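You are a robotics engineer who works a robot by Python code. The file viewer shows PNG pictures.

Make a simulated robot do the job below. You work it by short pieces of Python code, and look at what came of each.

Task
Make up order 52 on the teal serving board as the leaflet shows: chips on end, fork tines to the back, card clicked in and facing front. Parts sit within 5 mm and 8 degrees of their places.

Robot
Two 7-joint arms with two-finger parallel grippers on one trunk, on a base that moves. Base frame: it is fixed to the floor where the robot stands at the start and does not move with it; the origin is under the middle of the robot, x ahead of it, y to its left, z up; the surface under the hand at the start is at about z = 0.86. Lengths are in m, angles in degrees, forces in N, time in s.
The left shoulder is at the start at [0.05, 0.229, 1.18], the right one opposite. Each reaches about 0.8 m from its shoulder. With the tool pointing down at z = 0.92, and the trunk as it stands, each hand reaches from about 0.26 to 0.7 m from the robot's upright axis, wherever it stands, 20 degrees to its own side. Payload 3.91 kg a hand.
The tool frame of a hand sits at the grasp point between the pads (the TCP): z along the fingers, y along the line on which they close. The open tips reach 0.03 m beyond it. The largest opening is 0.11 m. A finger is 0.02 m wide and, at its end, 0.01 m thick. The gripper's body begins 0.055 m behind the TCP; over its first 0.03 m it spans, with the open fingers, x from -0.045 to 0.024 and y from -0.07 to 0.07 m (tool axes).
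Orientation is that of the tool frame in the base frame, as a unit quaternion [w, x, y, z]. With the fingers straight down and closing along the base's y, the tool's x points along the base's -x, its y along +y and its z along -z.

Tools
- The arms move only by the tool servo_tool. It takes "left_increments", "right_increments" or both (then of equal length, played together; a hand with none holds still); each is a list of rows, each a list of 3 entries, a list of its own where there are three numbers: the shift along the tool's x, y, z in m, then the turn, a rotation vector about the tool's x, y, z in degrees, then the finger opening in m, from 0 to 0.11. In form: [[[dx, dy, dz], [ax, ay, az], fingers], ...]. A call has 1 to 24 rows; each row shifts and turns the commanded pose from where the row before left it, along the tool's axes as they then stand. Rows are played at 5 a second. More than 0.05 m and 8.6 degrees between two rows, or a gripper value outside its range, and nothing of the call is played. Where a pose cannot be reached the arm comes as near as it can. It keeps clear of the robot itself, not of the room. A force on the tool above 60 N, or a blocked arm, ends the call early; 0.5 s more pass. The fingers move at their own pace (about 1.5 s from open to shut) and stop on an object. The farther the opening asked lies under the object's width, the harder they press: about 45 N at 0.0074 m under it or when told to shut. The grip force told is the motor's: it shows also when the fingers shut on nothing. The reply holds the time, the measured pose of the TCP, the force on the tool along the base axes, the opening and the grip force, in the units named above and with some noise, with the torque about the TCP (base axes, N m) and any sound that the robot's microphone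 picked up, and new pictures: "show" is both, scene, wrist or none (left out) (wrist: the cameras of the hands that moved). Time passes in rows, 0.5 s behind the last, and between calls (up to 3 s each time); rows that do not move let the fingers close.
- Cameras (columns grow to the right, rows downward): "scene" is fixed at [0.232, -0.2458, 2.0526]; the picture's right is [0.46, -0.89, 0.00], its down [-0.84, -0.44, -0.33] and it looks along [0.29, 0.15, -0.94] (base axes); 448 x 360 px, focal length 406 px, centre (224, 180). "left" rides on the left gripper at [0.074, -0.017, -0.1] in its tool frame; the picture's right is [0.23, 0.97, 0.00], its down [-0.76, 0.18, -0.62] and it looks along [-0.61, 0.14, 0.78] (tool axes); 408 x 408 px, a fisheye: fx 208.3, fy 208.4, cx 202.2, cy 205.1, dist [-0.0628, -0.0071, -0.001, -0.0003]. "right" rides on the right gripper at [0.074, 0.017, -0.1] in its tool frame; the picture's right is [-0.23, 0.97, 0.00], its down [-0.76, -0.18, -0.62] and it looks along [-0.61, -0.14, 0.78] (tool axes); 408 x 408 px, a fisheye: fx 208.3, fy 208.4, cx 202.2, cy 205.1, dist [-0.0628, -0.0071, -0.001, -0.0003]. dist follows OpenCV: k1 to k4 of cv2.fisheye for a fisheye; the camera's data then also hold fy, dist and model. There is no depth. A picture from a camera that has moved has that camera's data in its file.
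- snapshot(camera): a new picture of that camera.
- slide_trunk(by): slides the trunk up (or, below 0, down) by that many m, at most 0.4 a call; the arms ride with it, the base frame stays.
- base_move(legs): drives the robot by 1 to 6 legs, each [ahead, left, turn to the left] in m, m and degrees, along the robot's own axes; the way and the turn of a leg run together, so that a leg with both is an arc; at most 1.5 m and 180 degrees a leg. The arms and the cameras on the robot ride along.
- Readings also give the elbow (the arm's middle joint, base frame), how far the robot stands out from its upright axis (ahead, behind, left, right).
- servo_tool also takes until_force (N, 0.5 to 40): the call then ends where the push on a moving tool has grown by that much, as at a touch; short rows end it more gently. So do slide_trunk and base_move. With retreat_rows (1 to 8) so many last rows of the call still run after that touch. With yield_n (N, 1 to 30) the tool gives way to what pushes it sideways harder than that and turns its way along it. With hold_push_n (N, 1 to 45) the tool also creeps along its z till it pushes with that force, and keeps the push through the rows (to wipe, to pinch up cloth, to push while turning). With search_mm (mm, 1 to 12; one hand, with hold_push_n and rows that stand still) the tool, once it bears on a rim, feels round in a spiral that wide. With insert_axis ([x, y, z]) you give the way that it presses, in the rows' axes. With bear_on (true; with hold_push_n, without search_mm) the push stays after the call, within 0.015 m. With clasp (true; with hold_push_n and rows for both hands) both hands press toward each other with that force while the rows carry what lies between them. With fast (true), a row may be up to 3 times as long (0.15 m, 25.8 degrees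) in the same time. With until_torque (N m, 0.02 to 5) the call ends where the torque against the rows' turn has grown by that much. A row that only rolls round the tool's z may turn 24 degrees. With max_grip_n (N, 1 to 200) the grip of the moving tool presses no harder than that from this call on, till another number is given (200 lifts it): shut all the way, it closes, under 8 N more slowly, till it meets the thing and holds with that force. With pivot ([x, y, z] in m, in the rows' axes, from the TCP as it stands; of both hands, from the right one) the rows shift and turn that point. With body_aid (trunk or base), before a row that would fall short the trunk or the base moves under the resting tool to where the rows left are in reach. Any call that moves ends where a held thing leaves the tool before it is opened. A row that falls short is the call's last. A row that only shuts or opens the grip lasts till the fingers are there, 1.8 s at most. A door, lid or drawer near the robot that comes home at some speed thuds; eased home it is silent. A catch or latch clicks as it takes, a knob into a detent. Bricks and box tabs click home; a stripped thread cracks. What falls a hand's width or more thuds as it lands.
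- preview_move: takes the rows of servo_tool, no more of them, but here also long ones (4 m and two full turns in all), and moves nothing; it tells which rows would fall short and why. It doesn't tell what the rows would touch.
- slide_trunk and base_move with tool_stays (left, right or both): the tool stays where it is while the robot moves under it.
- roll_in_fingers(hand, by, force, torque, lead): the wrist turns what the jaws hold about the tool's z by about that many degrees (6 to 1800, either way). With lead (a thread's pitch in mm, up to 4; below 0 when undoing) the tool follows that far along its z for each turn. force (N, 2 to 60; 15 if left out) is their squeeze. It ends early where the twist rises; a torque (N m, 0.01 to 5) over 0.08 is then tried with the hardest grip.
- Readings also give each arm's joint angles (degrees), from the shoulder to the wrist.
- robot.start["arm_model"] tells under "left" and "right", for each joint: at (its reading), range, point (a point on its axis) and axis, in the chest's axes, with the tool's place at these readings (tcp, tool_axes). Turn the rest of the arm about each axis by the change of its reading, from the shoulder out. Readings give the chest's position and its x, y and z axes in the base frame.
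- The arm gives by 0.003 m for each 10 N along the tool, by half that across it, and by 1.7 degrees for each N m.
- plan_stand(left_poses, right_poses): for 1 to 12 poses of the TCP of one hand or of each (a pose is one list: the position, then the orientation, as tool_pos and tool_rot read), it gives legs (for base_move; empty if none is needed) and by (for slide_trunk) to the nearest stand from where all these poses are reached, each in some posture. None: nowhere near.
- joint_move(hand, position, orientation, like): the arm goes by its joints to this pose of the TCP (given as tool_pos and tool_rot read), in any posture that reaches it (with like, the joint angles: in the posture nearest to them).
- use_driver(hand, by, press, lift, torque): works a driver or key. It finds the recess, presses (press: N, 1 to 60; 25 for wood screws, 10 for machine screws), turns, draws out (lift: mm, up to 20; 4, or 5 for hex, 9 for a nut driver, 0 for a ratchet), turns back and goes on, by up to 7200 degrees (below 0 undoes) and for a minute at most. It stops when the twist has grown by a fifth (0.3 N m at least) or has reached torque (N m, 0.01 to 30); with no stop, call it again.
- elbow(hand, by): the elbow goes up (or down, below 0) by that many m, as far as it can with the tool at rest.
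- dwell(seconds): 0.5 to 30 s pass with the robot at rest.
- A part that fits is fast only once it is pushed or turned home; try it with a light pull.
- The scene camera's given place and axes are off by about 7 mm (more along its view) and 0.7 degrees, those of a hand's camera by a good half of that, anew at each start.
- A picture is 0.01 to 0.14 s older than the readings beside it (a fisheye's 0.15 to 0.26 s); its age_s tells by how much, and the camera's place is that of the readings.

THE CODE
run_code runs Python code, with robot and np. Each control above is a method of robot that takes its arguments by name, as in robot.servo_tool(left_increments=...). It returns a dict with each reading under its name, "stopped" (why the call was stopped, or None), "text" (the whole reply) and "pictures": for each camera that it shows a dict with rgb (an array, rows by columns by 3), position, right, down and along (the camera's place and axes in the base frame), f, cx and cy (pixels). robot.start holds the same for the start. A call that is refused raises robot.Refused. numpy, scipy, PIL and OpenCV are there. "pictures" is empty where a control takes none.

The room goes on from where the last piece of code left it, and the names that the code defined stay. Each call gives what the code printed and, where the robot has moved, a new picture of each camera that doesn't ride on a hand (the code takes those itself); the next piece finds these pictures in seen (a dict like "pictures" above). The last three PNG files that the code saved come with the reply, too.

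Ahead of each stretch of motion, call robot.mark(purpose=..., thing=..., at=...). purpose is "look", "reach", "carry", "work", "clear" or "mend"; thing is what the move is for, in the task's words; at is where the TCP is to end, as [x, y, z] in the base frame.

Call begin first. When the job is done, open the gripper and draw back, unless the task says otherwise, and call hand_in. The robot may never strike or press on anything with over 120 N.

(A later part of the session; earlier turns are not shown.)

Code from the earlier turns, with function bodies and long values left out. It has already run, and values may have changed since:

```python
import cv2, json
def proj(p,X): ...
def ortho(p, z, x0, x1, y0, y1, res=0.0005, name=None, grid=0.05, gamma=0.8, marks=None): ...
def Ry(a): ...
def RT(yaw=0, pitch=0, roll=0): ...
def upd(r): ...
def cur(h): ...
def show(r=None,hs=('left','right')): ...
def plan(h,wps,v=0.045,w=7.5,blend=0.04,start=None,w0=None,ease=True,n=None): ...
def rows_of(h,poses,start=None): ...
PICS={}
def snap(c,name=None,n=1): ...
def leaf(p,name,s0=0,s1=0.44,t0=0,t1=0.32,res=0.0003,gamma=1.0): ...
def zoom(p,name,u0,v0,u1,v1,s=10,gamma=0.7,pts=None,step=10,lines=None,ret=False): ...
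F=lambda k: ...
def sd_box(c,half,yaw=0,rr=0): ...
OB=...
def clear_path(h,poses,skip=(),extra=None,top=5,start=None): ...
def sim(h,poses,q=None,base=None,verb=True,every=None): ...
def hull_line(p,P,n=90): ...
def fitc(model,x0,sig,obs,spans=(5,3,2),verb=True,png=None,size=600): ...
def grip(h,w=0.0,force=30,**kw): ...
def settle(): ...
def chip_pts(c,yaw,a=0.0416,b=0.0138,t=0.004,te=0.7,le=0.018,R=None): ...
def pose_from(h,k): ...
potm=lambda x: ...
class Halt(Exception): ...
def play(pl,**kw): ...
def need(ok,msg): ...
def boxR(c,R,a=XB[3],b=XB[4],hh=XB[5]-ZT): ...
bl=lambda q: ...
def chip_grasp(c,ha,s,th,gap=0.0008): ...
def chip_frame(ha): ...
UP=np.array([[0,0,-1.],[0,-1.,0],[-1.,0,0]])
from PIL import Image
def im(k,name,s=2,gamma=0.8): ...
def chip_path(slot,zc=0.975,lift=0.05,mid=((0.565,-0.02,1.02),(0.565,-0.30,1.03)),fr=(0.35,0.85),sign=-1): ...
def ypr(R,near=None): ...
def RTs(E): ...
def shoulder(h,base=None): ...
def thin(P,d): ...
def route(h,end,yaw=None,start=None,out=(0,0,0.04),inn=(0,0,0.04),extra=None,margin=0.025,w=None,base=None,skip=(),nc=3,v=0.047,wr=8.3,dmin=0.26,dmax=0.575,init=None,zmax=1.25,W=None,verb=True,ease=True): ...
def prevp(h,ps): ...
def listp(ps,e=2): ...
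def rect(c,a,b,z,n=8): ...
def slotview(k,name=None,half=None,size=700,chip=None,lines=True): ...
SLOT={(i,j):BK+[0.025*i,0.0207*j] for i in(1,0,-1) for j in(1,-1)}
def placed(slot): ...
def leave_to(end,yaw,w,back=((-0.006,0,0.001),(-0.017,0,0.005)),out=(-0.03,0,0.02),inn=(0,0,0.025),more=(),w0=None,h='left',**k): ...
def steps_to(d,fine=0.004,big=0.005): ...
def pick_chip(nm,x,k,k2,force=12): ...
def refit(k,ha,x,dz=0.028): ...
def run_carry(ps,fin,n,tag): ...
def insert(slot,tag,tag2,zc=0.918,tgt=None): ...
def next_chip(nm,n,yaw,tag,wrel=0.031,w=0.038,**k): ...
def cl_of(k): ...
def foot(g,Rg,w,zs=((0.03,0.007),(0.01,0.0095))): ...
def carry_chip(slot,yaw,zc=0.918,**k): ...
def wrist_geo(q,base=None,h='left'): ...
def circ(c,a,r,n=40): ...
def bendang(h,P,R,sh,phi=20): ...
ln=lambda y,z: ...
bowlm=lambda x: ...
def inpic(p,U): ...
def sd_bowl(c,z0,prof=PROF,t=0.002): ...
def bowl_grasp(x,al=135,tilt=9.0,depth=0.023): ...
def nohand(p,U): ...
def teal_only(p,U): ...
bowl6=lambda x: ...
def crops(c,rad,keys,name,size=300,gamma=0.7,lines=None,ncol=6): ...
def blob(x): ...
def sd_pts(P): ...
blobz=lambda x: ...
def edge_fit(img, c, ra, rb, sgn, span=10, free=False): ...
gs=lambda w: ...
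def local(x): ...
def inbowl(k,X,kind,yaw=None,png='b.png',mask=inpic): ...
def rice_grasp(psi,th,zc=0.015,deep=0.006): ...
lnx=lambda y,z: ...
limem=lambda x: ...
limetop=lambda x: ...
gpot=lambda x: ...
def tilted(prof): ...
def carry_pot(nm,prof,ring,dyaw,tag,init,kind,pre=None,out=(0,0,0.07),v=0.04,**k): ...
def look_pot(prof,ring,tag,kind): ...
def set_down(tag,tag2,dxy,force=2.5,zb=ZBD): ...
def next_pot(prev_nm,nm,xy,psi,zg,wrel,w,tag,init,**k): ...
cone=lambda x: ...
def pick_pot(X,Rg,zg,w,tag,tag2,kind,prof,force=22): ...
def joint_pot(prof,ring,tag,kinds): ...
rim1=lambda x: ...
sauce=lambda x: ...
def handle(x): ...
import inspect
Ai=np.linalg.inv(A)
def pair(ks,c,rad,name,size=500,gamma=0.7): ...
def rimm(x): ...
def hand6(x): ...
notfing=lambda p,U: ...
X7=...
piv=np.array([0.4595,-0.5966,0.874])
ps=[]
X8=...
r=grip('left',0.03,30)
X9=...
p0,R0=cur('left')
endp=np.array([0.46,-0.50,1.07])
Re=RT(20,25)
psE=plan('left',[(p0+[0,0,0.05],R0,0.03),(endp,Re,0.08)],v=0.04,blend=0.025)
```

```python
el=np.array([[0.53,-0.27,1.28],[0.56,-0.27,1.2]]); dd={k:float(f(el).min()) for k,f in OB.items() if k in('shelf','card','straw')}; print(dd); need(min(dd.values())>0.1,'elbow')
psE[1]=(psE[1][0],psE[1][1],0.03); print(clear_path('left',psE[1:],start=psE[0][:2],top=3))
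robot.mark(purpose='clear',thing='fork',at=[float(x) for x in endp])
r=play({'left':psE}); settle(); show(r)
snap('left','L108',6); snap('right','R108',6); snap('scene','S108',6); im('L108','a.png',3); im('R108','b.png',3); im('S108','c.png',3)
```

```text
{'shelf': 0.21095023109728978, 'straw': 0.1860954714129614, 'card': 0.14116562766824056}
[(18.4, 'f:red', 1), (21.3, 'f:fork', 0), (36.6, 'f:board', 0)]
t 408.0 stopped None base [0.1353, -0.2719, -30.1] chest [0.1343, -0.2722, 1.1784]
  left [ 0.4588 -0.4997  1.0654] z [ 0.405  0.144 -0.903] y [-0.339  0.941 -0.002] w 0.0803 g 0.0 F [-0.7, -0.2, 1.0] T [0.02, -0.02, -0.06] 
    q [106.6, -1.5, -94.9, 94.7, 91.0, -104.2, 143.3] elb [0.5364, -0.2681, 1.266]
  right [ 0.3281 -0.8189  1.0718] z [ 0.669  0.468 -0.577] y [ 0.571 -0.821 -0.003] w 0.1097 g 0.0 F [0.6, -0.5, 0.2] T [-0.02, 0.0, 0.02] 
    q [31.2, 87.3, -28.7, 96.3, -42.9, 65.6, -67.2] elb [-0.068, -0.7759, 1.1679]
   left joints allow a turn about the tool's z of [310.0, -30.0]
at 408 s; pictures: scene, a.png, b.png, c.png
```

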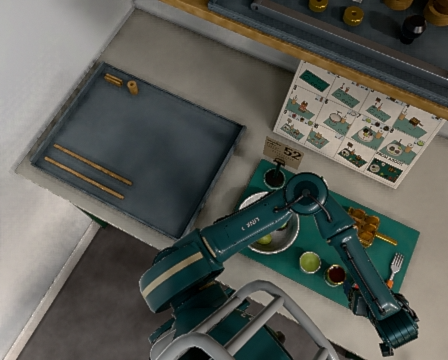

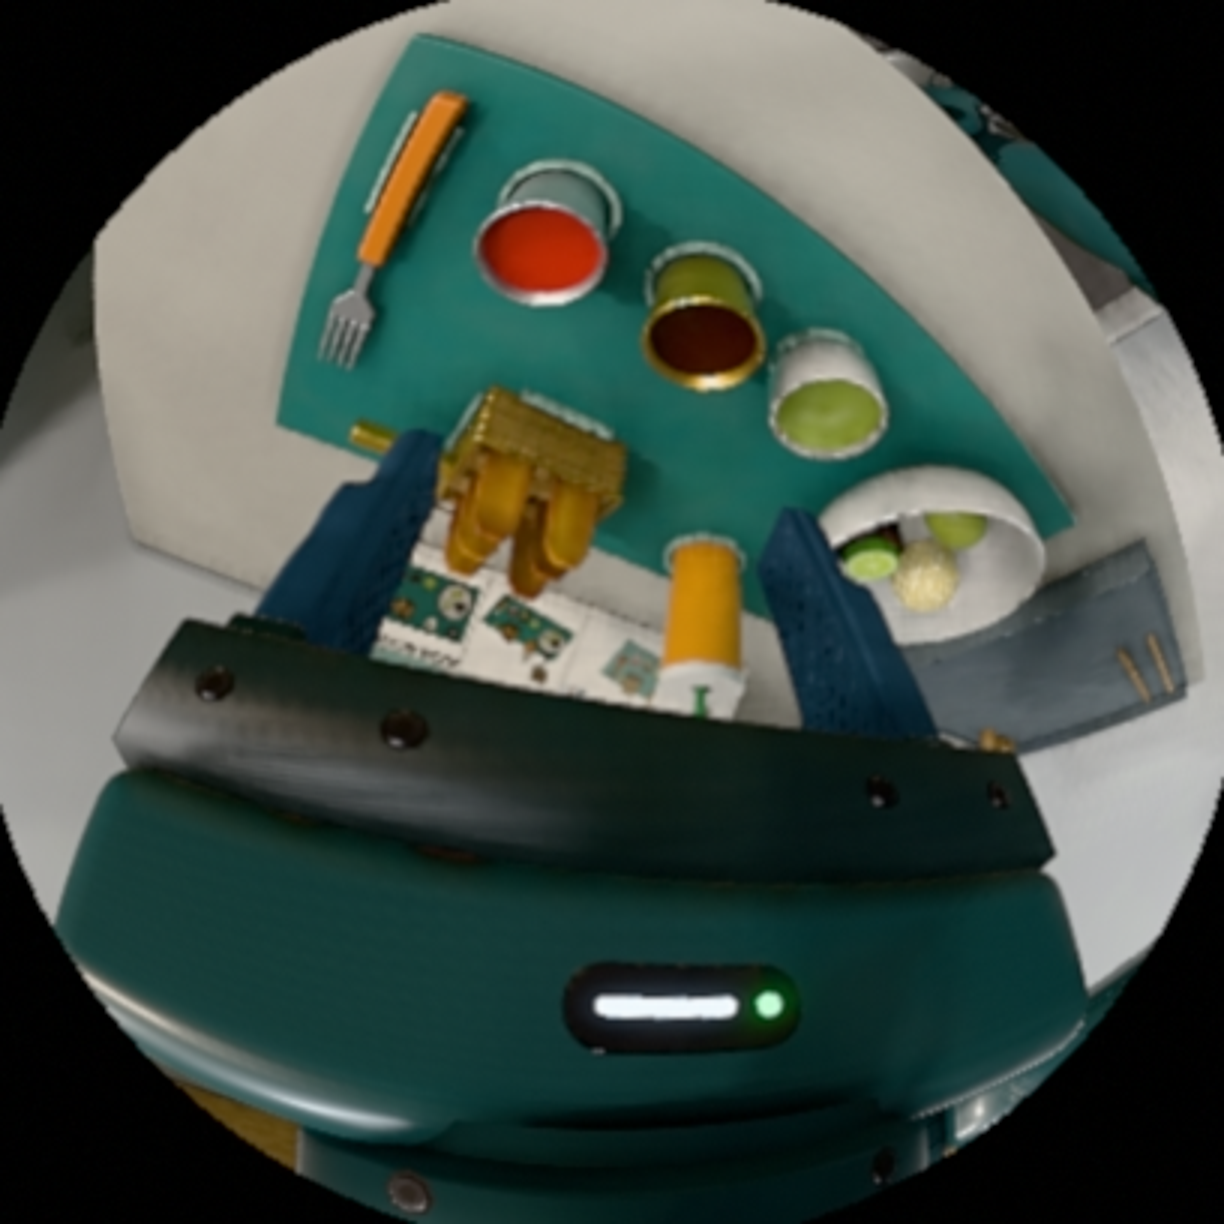

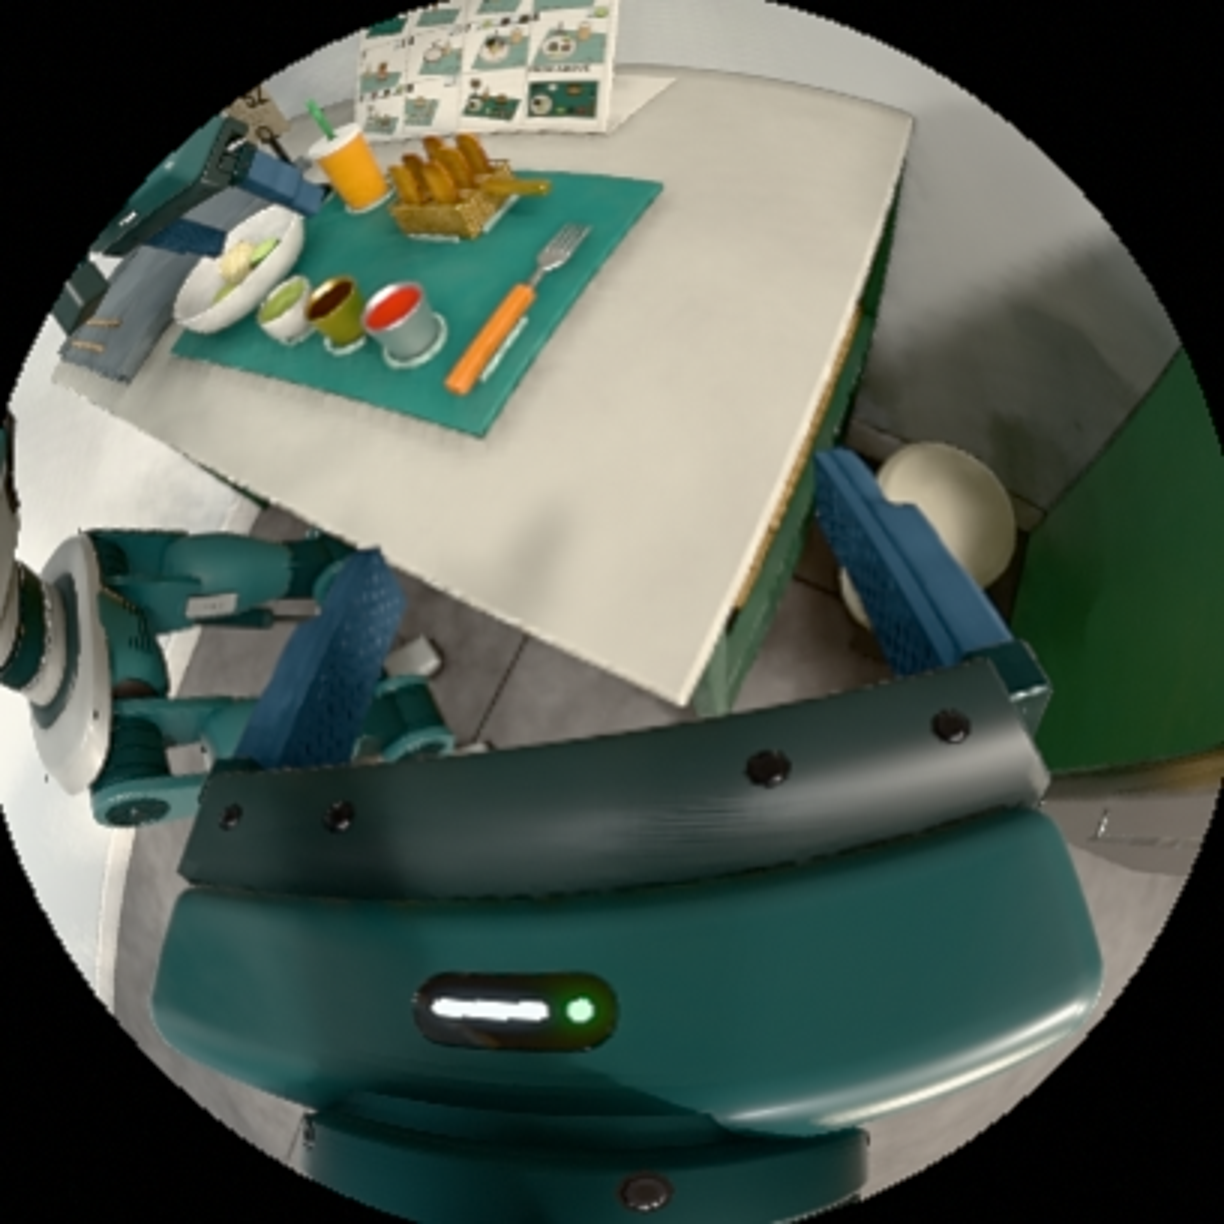

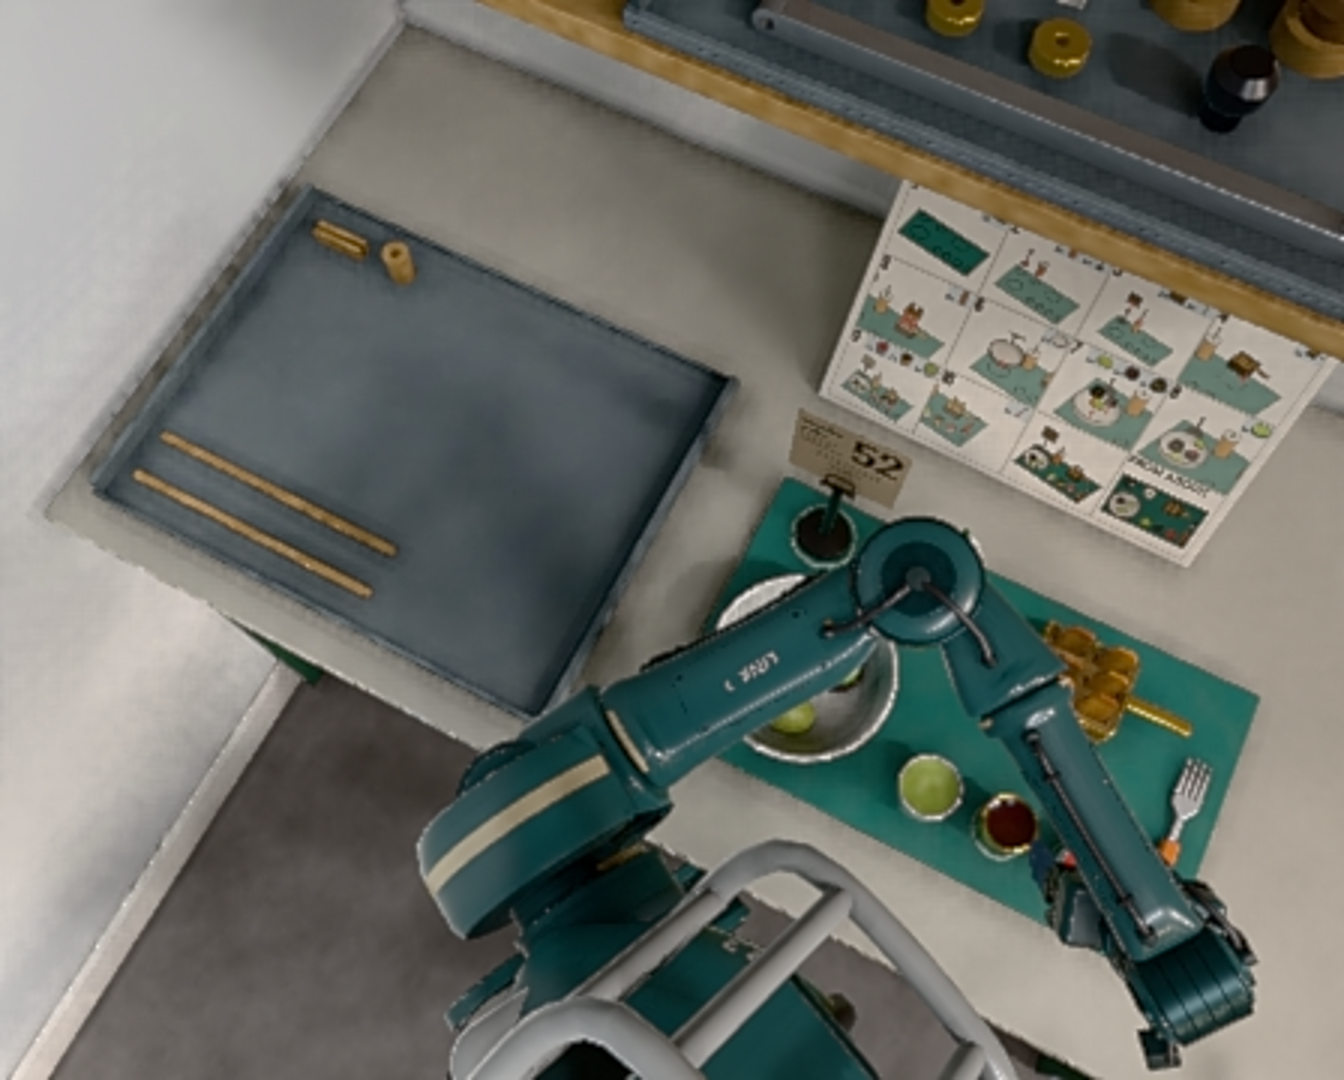

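```python
res=0.0005; xs=np.arange(0.76,0.41,-res); ys=np.arange(-0.09,-0.66,-res)
a=leaf(F('R3'),None,0.29,0.45,-0.01,0.11,0.0001)
X,Y=np.meshgrid(xs,ys,indexing='ij'); uv=np.stack([X,Y,np.ones_like(X)],-1)@Ai.T
b=cv2.remap(a.astype(np.float32),uv[...,0].astype(np.float32),uv[...,1].astype(np.float32),cv2.INTER_CUBIC)
def orth(k,z):
    p=F(k); q=proj(p,np.stack([X,Y,np.full_like(X,z)],-1)).astype(np.float32); return cv2.remap(np.asarray(p['rgb'],np.float32),q[...,0],q[...,1],cv2.INTER_CUBIC)
g=lambda v:(255*(np.clip(v,0,255)/255)**0.75).astype(np.uint8)
Image.fromarray(np.vstack([g(b),g(orth('S100',0.90))])).save('a.png')
ims=[]
for k,c,rad in[('L108',[0.654,-0.46,0.93],0.08),('R108',[0.654,-0.46,0.93],0.08),('R100',[0.654,-0.46,0.93],0.08),('S100',[0.688,-0.177,1.05],0.09),('S108',[0.688,-0.177,1.05],0.09),('R108',[0.686,-0.23,1.02],0.14)]:
    p=F(k); u_=proj(p,c); h=rad/np.linalg.norm(np.array(c)-p['position'])*p['f']+3
    ims.append(cv2.resize(zoom(p,None,u_[0]-h,u_[1]-h,u_[0]+h,u_[1]+h,250/h,0.7,ret=True,step=0),(500,500)))
Image.fromarray(np.vstack([np.hstack(ims[:3]),np.hstack(ims[3:])])).save('b.png')
XA=fitc(hand6,np.r_[X9[:3],0,0,0],[0.003,0.003,0.0005,2,1,1],[(F('L108'),'or',inpic),(F('R108'),'or',inpic)],spans=(4,3,2))
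x=fitc(rimm,[0.4956,-0.5276,0.9183,0,0,0.0256],[0.003,0.003,0.002,5,5,0.0002],[(F('L108'),'R',inpic),(F('L107'),'R',inpic),(F('L104'),'R',inpic)],spans=(4,3,2),png='c.png',size=450)
```

```text
fit [ 0.5077 -0.5964  0.8807 -0.1258  0.3695 -8.421 ] sd [0.0005 0.0001 0.0003 0.2302 0.4875 1.6011] n [60, 60] med px 0.10
fit [ 0.4947 -0.5276  0.9193 -0.9079 -0.2349  0.0255] sd [0.0001 0.0002 0.0002 0.5607 0.5471 0.0001] n [60, 59, 59] med px 0.38
at 408 s; pictures: a.png, b.png, c.png
```

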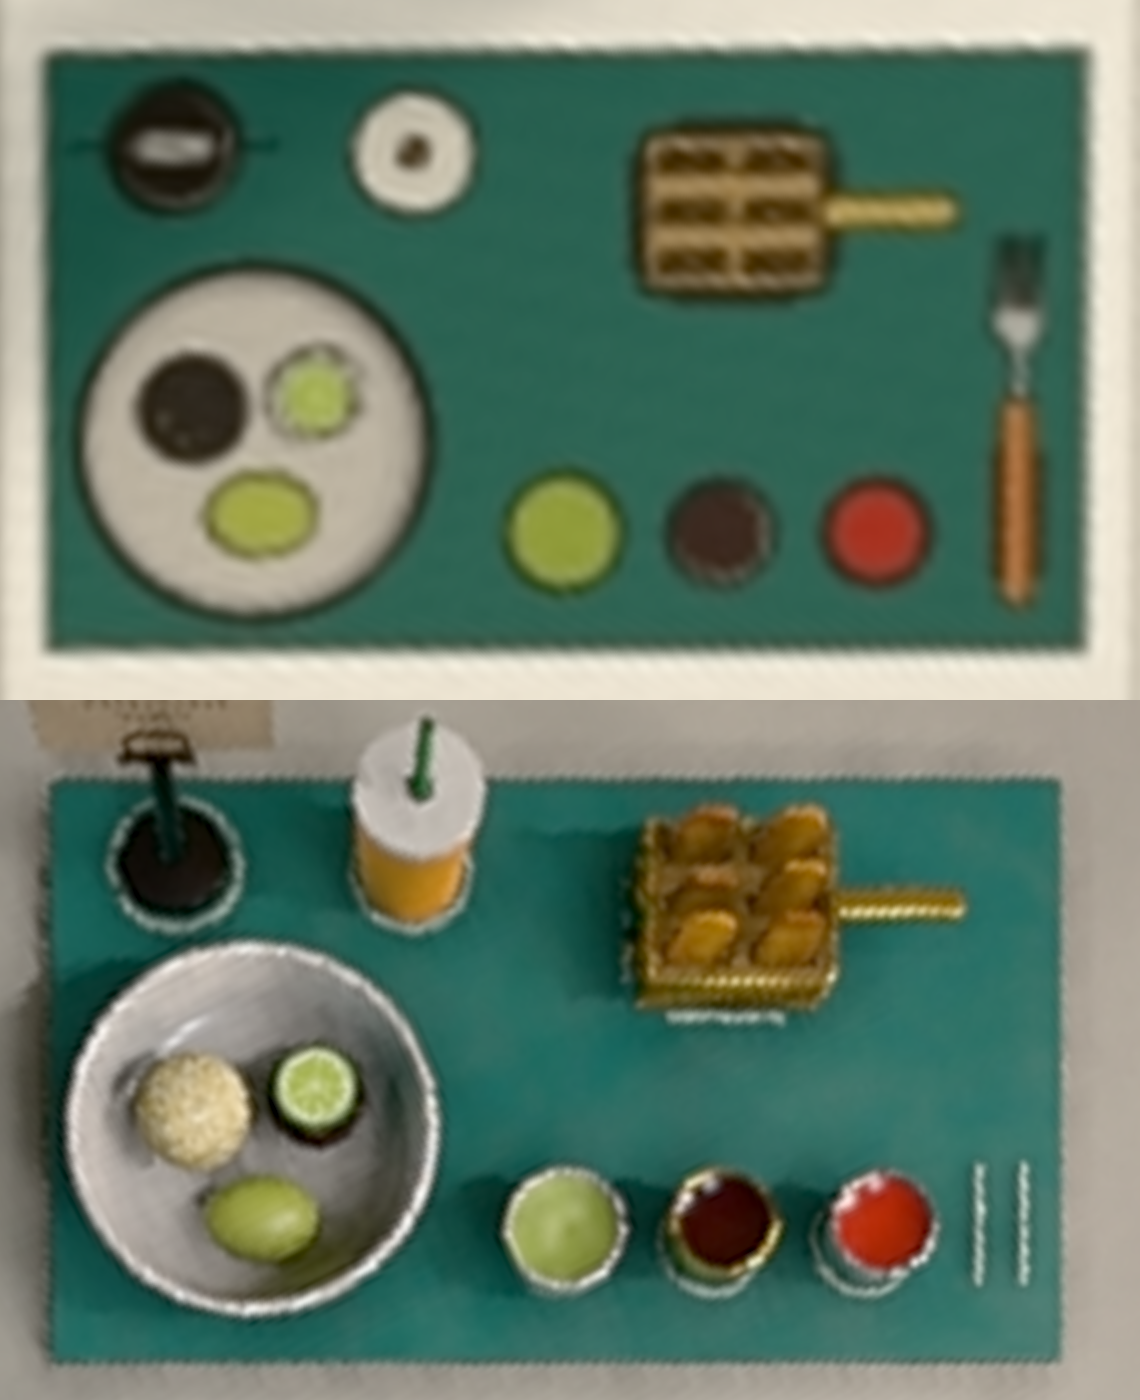

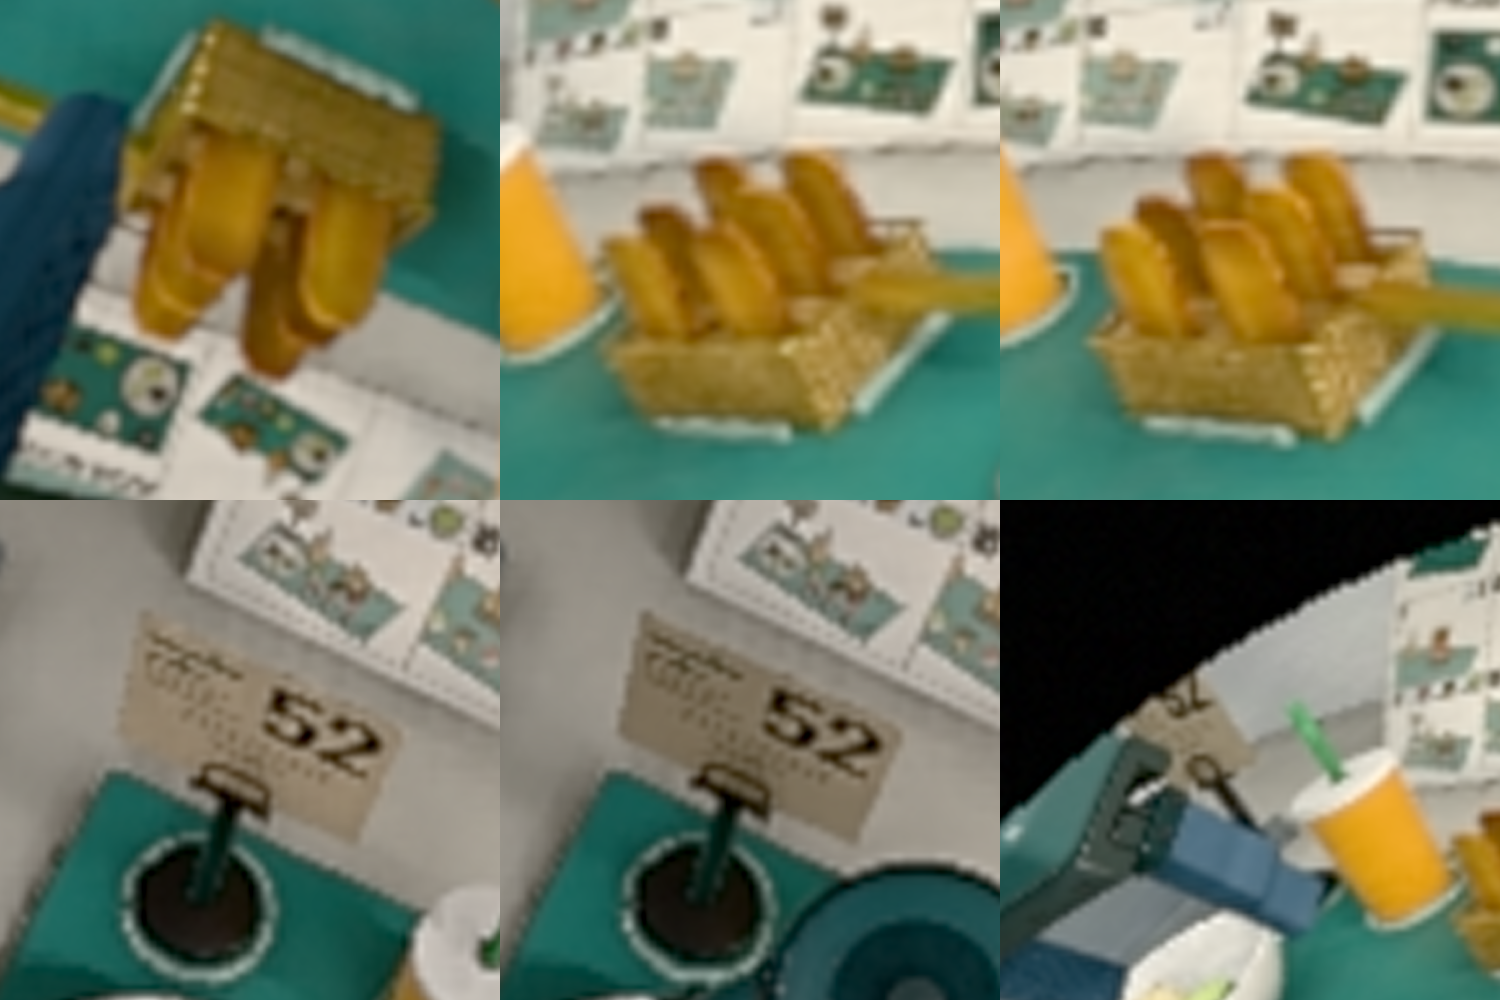

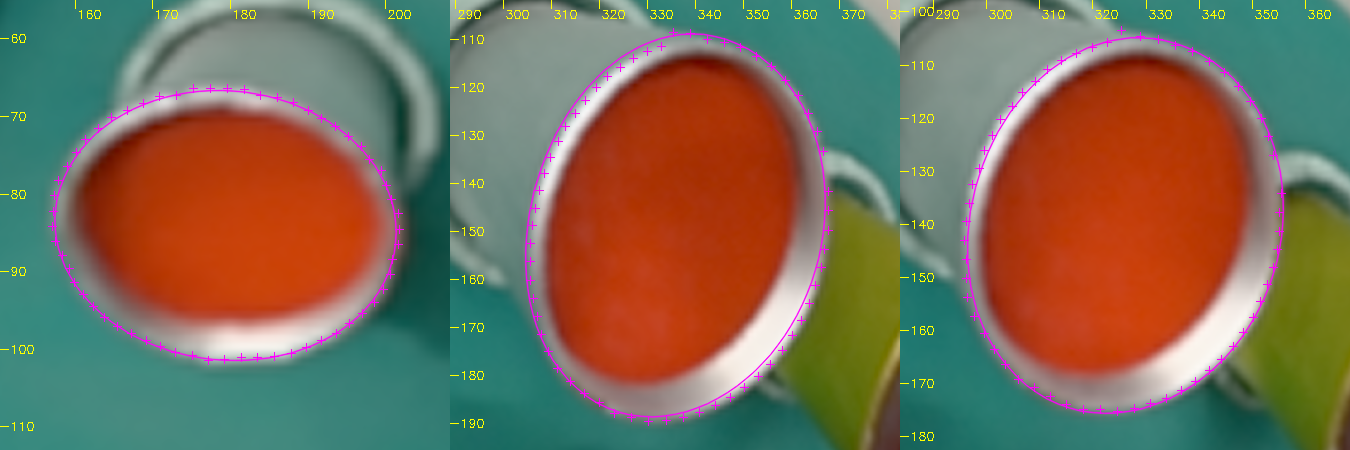

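```python
p=F('L108'); u_=proj(p,[0.52,-0.597,0.876]); zoom(p,'a.png',u_[0]-30,u_[1]-35,u_[0]+30,u_[1]+45,12,0.7)
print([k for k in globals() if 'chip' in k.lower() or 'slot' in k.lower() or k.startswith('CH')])
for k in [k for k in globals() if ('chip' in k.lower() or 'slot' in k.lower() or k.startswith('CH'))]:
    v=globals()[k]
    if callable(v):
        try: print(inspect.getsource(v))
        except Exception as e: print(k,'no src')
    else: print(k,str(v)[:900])
crops([0.654,-0.46,0.93],0.065,[k for k in PICS if k[0] in 'LR' and k[1:].isdigit() and int(k[1:])>=60],'b.png',size=400,ncol=4)
```

```text
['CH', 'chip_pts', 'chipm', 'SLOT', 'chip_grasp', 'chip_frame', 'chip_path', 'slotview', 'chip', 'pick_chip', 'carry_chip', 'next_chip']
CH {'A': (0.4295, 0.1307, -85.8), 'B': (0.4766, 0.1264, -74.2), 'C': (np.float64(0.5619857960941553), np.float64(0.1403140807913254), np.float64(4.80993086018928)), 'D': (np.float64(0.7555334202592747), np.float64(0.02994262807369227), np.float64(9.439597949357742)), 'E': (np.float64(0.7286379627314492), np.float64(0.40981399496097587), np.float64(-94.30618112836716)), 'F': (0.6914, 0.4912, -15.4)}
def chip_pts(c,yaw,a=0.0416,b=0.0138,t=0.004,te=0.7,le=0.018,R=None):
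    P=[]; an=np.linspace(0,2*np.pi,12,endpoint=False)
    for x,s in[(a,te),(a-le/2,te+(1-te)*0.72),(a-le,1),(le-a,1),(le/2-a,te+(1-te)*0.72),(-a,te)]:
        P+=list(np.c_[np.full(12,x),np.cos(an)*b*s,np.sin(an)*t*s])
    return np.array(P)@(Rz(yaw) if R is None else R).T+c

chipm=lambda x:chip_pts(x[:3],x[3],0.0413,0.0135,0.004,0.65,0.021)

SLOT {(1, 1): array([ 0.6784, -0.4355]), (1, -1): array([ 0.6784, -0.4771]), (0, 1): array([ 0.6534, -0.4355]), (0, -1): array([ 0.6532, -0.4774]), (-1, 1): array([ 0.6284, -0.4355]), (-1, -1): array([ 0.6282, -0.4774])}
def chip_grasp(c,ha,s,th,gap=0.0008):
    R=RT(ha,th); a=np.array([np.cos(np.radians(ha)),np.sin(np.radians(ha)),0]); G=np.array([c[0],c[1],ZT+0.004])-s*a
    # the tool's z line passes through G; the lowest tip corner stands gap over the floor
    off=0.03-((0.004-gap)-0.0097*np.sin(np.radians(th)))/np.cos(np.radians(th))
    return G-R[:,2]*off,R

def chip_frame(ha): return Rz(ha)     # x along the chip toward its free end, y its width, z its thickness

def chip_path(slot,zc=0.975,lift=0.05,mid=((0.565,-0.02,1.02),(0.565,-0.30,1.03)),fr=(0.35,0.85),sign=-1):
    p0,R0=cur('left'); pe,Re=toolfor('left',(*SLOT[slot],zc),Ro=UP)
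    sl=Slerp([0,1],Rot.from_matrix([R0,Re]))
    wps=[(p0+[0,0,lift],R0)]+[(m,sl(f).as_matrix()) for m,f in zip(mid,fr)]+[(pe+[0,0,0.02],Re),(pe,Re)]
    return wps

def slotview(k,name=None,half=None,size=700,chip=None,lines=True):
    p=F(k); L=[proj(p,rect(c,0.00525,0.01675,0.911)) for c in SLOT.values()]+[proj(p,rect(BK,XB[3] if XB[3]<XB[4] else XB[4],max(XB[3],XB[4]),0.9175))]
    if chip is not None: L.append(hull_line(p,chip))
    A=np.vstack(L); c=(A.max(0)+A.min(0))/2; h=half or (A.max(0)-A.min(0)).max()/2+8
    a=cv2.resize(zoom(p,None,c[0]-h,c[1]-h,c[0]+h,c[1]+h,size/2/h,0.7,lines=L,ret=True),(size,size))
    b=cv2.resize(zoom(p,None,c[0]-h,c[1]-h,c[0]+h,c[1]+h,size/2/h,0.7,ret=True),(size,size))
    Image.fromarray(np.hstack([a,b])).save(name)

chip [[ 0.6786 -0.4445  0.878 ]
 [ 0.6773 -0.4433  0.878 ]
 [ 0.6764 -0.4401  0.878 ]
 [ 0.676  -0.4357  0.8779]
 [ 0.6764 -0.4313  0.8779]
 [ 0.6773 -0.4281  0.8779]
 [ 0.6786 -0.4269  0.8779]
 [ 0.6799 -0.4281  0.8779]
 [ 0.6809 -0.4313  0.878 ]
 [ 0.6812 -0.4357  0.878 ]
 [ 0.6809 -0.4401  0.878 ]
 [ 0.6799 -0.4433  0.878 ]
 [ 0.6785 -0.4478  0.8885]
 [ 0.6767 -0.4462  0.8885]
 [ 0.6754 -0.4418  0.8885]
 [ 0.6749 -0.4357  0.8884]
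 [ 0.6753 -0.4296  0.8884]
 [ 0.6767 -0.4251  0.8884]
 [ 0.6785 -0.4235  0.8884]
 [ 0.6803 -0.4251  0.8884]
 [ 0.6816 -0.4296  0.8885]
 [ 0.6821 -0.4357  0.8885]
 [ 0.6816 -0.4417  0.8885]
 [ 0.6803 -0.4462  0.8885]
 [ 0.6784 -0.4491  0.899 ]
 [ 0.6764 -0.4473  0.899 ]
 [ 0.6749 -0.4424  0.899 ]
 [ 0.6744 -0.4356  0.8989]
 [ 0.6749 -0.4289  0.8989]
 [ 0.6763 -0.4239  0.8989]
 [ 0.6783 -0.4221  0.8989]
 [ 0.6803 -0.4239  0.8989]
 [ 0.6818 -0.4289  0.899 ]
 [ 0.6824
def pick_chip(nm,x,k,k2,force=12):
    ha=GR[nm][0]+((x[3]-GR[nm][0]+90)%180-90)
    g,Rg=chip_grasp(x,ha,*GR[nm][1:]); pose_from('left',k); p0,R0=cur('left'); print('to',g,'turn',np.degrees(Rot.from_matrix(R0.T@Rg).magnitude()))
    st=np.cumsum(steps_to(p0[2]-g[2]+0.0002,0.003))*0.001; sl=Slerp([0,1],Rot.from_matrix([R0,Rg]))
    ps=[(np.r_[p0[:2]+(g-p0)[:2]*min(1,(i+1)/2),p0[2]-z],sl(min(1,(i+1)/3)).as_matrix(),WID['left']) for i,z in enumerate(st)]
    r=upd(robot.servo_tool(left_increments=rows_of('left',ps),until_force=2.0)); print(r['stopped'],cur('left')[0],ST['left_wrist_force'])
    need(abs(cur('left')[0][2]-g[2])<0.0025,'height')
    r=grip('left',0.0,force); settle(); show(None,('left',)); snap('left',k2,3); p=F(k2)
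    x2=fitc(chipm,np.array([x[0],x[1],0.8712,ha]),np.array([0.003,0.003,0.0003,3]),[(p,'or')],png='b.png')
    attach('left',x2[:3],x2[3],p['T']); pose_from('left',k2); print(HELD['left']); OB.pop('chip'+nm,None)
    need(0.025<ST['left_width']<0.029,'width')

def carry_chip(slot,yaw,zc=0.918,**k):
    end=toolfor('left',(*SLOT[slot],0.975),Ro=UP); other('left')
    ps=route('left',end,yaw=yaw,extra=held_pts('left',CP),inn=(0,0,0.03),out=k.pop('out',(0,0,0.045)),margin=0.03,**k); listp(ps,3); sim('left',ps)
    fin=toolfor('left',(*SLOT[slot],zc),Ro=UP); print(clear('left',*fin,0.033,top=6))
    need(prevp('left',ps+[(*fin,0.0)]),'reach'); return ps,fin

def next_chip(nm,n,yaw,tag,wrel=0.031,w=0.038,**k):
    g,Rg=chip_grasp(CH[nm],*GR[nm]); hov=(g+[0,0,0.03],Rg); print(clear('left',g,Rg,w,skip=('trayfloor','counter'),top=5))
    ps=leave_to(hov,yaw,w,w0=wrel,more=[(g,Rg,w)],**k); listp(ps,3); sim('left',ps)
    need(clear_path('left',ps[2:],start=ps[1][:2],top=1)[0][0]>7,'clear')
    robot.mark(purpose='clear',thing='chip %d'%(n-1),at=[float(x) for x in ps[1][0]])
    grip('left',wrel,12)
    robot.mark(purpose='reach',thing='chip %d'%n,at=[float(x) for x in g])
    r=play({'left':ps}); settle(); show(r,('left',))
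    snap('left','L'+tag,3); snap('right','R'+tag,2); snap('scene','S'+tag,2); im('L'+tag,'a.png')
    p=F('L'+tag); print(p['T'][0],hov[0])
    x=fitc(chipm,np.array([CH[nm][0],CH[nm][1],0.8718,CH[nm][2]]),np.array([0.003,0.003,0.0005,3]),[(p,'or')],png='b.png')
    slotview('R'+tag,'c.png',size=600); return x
at 408 s; pictures: a.png, b.png
```

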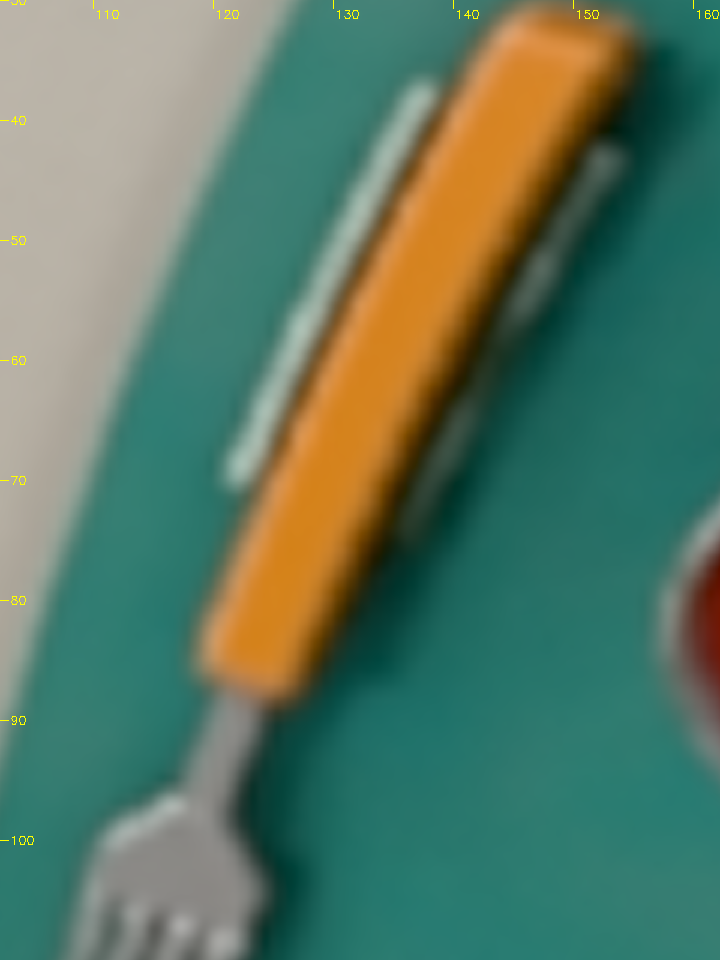

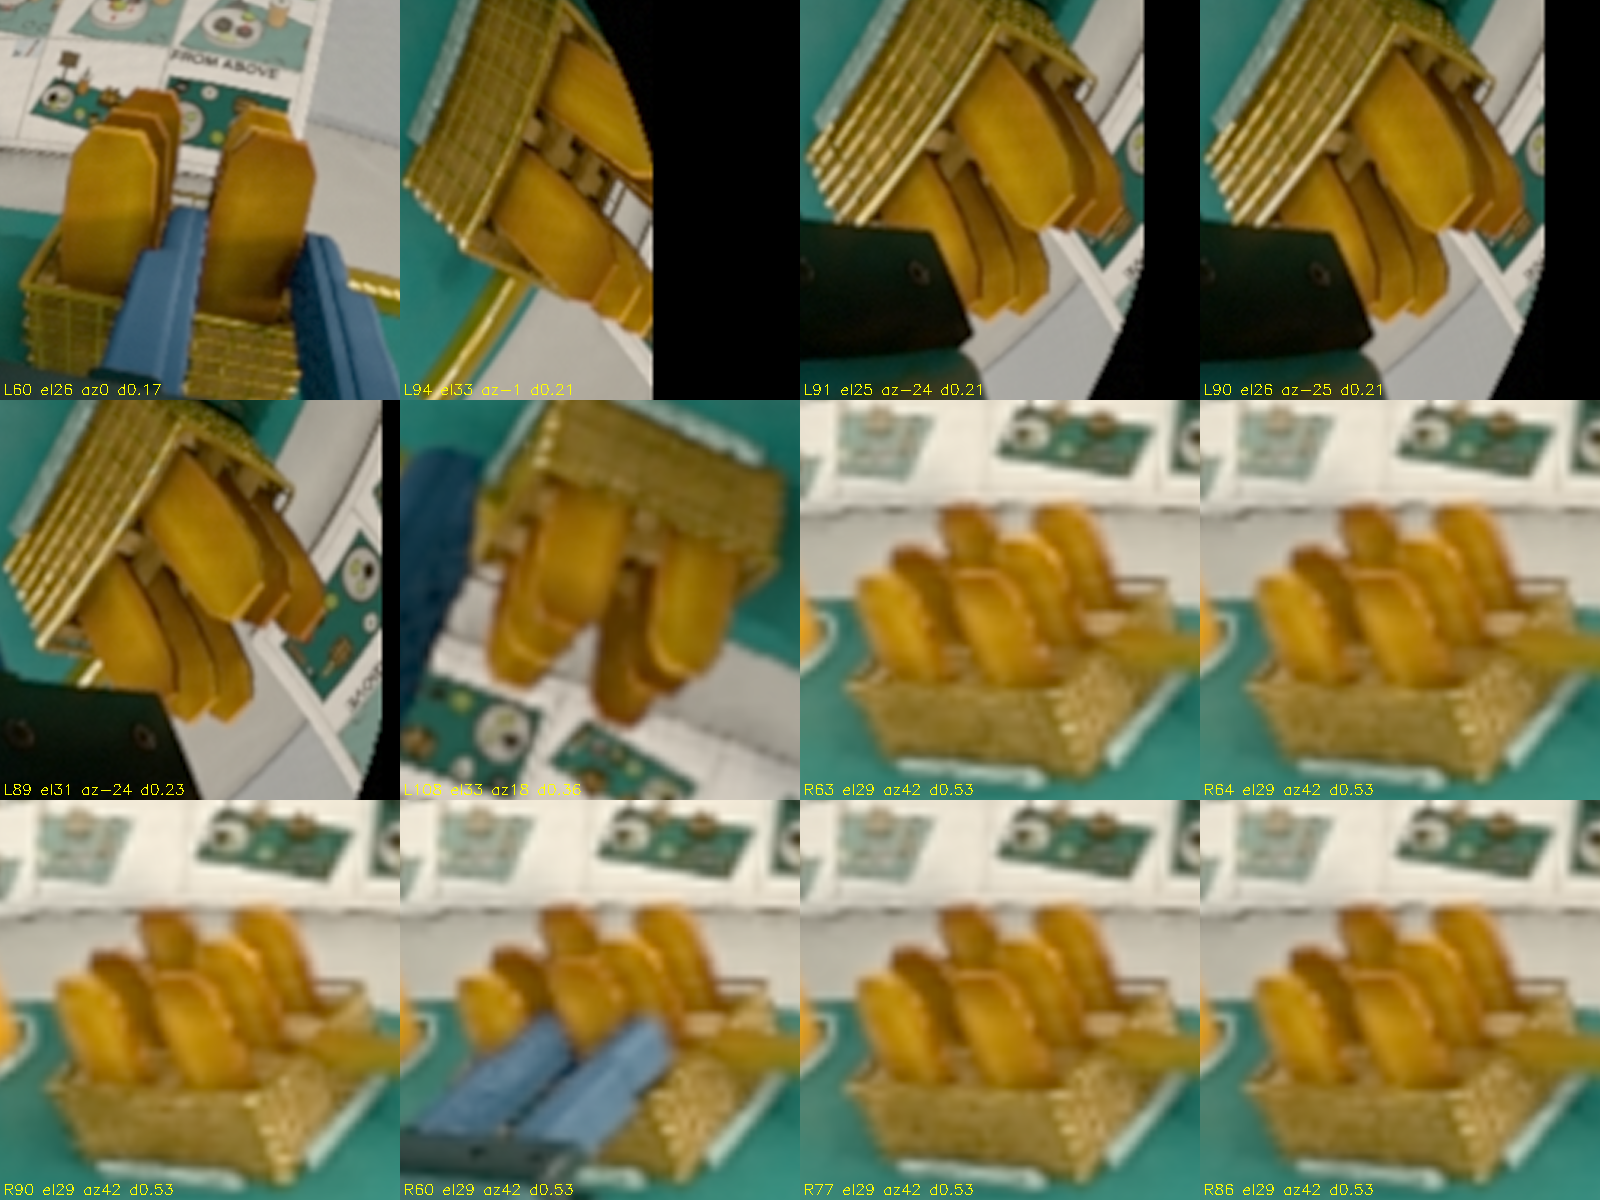

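```python
def upchip(c,dx=0,dy=0):
    P=chip_pts(np.zeros(3),0,0.0413,0.0135,0.004,0.65,0.021,R=UP)+[0,0,0.0413]
    return P+np.outer(P[:,2]/0.0826,[dx,dy,0])+[c[0],c[1],0.8755]
ims=[]
for k in['L89','L91','L108','R100','R108','S100']:
    p=F(k); c=np.array([0.654,-0.456,0.935]); u_=proj(p,c); h=0.055/np.linalg.norm(c-p['position'])*p['f']+3
    L=[]
    for s in SLOT.values():
        P=upchip(s); L.append(proj(p,np.vstack([P[P[:,2]>0.957],P[P[:,2]>0.957][:1]])))
    ims.append(cv2.resize(zoom(p,None,u_[0]-h,u_[1]-h,u_[0]+h,u_[1]+h,300/h,0.7,ret=True,step=0,lines=L),(600,600)))
Image.fromarray(np.vstack([np.hstack(ims[:3]),np.hstack(ims[3:])])).save('a.png')
print('8 degrees at the top of a chip =',round(82.6*np.sin(np.radians(8)),1),'mm')
```

```text
8 degrees at the top of a chip = 11.5 mm
at 408 s; pictures: a.png
```

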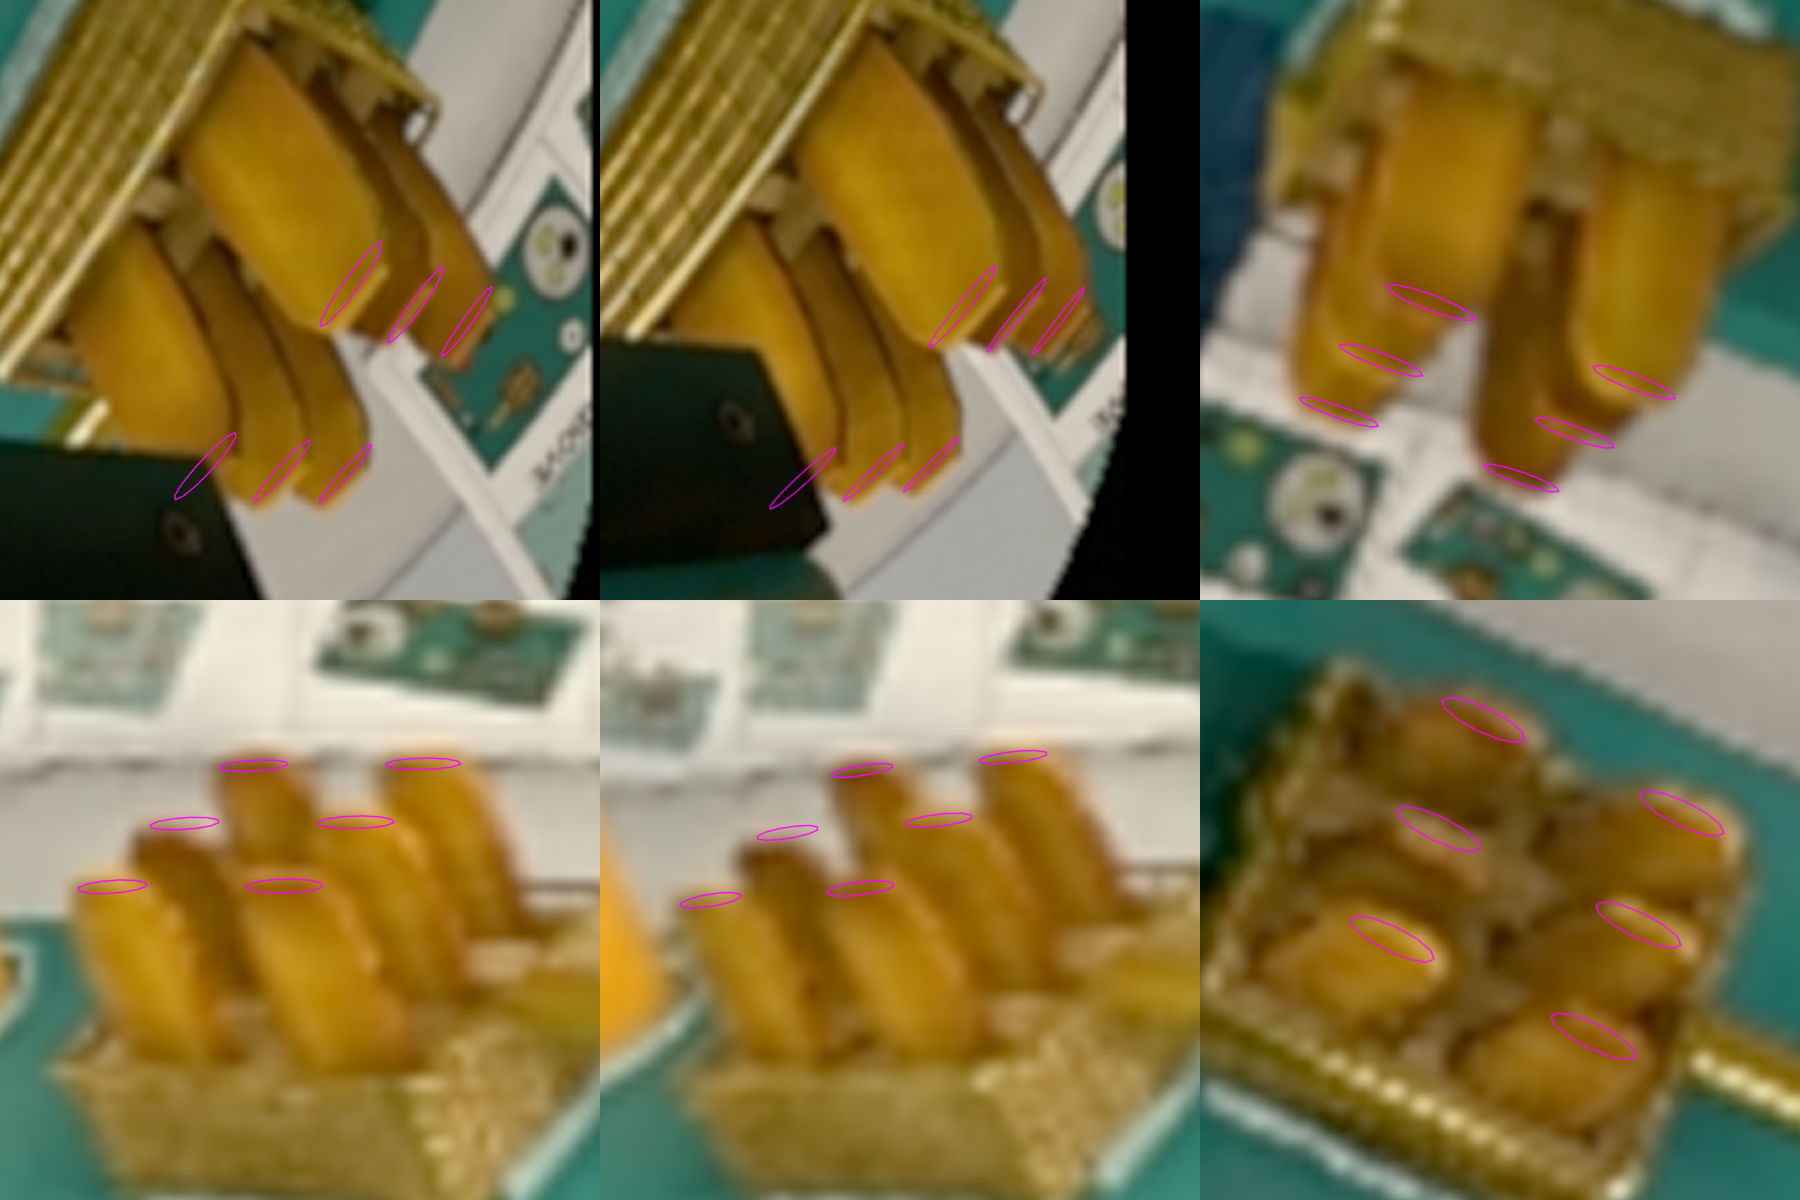

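```python
def topview(keys,name,cands,c=np.array([0.65,-0.4355,0.95]),rad=0.03,size=600,gamma=0.55):
    ims=[];ims2=[]
    for k in keys:
        p=F(k); u_=proj(p,c); h=rad/np.linalg.norm(c-p['position'])*p['f']+2
        L=[hull_line(p,P) for P in cands]
        ims.append(cv2.resize(zoom(p,None,u_[0]-h,u_[1]-h,u_[0]+h,u_[1]+h,size/2/h,gamma,ret=True,step=5 if h<25 else 10),(size,size)))
        ims2.append(cv2.resize(zoom(p,None,u_[0]-h,u_[1]-h,u_[0]+h,u_[1]+h,size/2/h,gamma,ret=True,step=0,lines=L),(size,size)))
    Image.fromarray(np.vstack([np.hstack(ims),np.hstack(ims2)])).save(name)
dz=np.array([0,0,0.0025])
C=[upchip(SLOT[(0,1)],-0.006,0)+dz,upchip(SLOT[(1,1)])+dz,upchip(SLOT[(-1,1)])+dz]
topview(['L89','L91','L60'],'a.png',C); topview(['R100','R108','L108'],'b.png',C)
for k in['L55','L56','L57','L58','L59','L60','L61']:
    p=F(k); d=np.array([0.65,-0.4355,0.95])-p['position']; print(k,np.linalg.norm(d).round(3),proj(p,[0.65,-0.4355,0.95]))
crops([0.652,-0.4355,0.94],0.04,[k for k in PICS if k[0] in 'L' and k[1:].isdigit() and 45<=int(k[1:])<=60],'c.png',size=400,ncol=4)
```

```text
L55 0.179 [193.3067 183.1503]
L56 0.157 [211.1231 130.3526]
L57 0.928 [-44.0362 200.1122]
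L58 0.932 [-47.3106 210.8213]
L59 0.181 [146.5906 175.2676]
L60 0.158 [154.6034 120.6613]
L61 0.846 [321.0355 309.1454]
at 408 s; pictures: a.png, b.png, c.png
```

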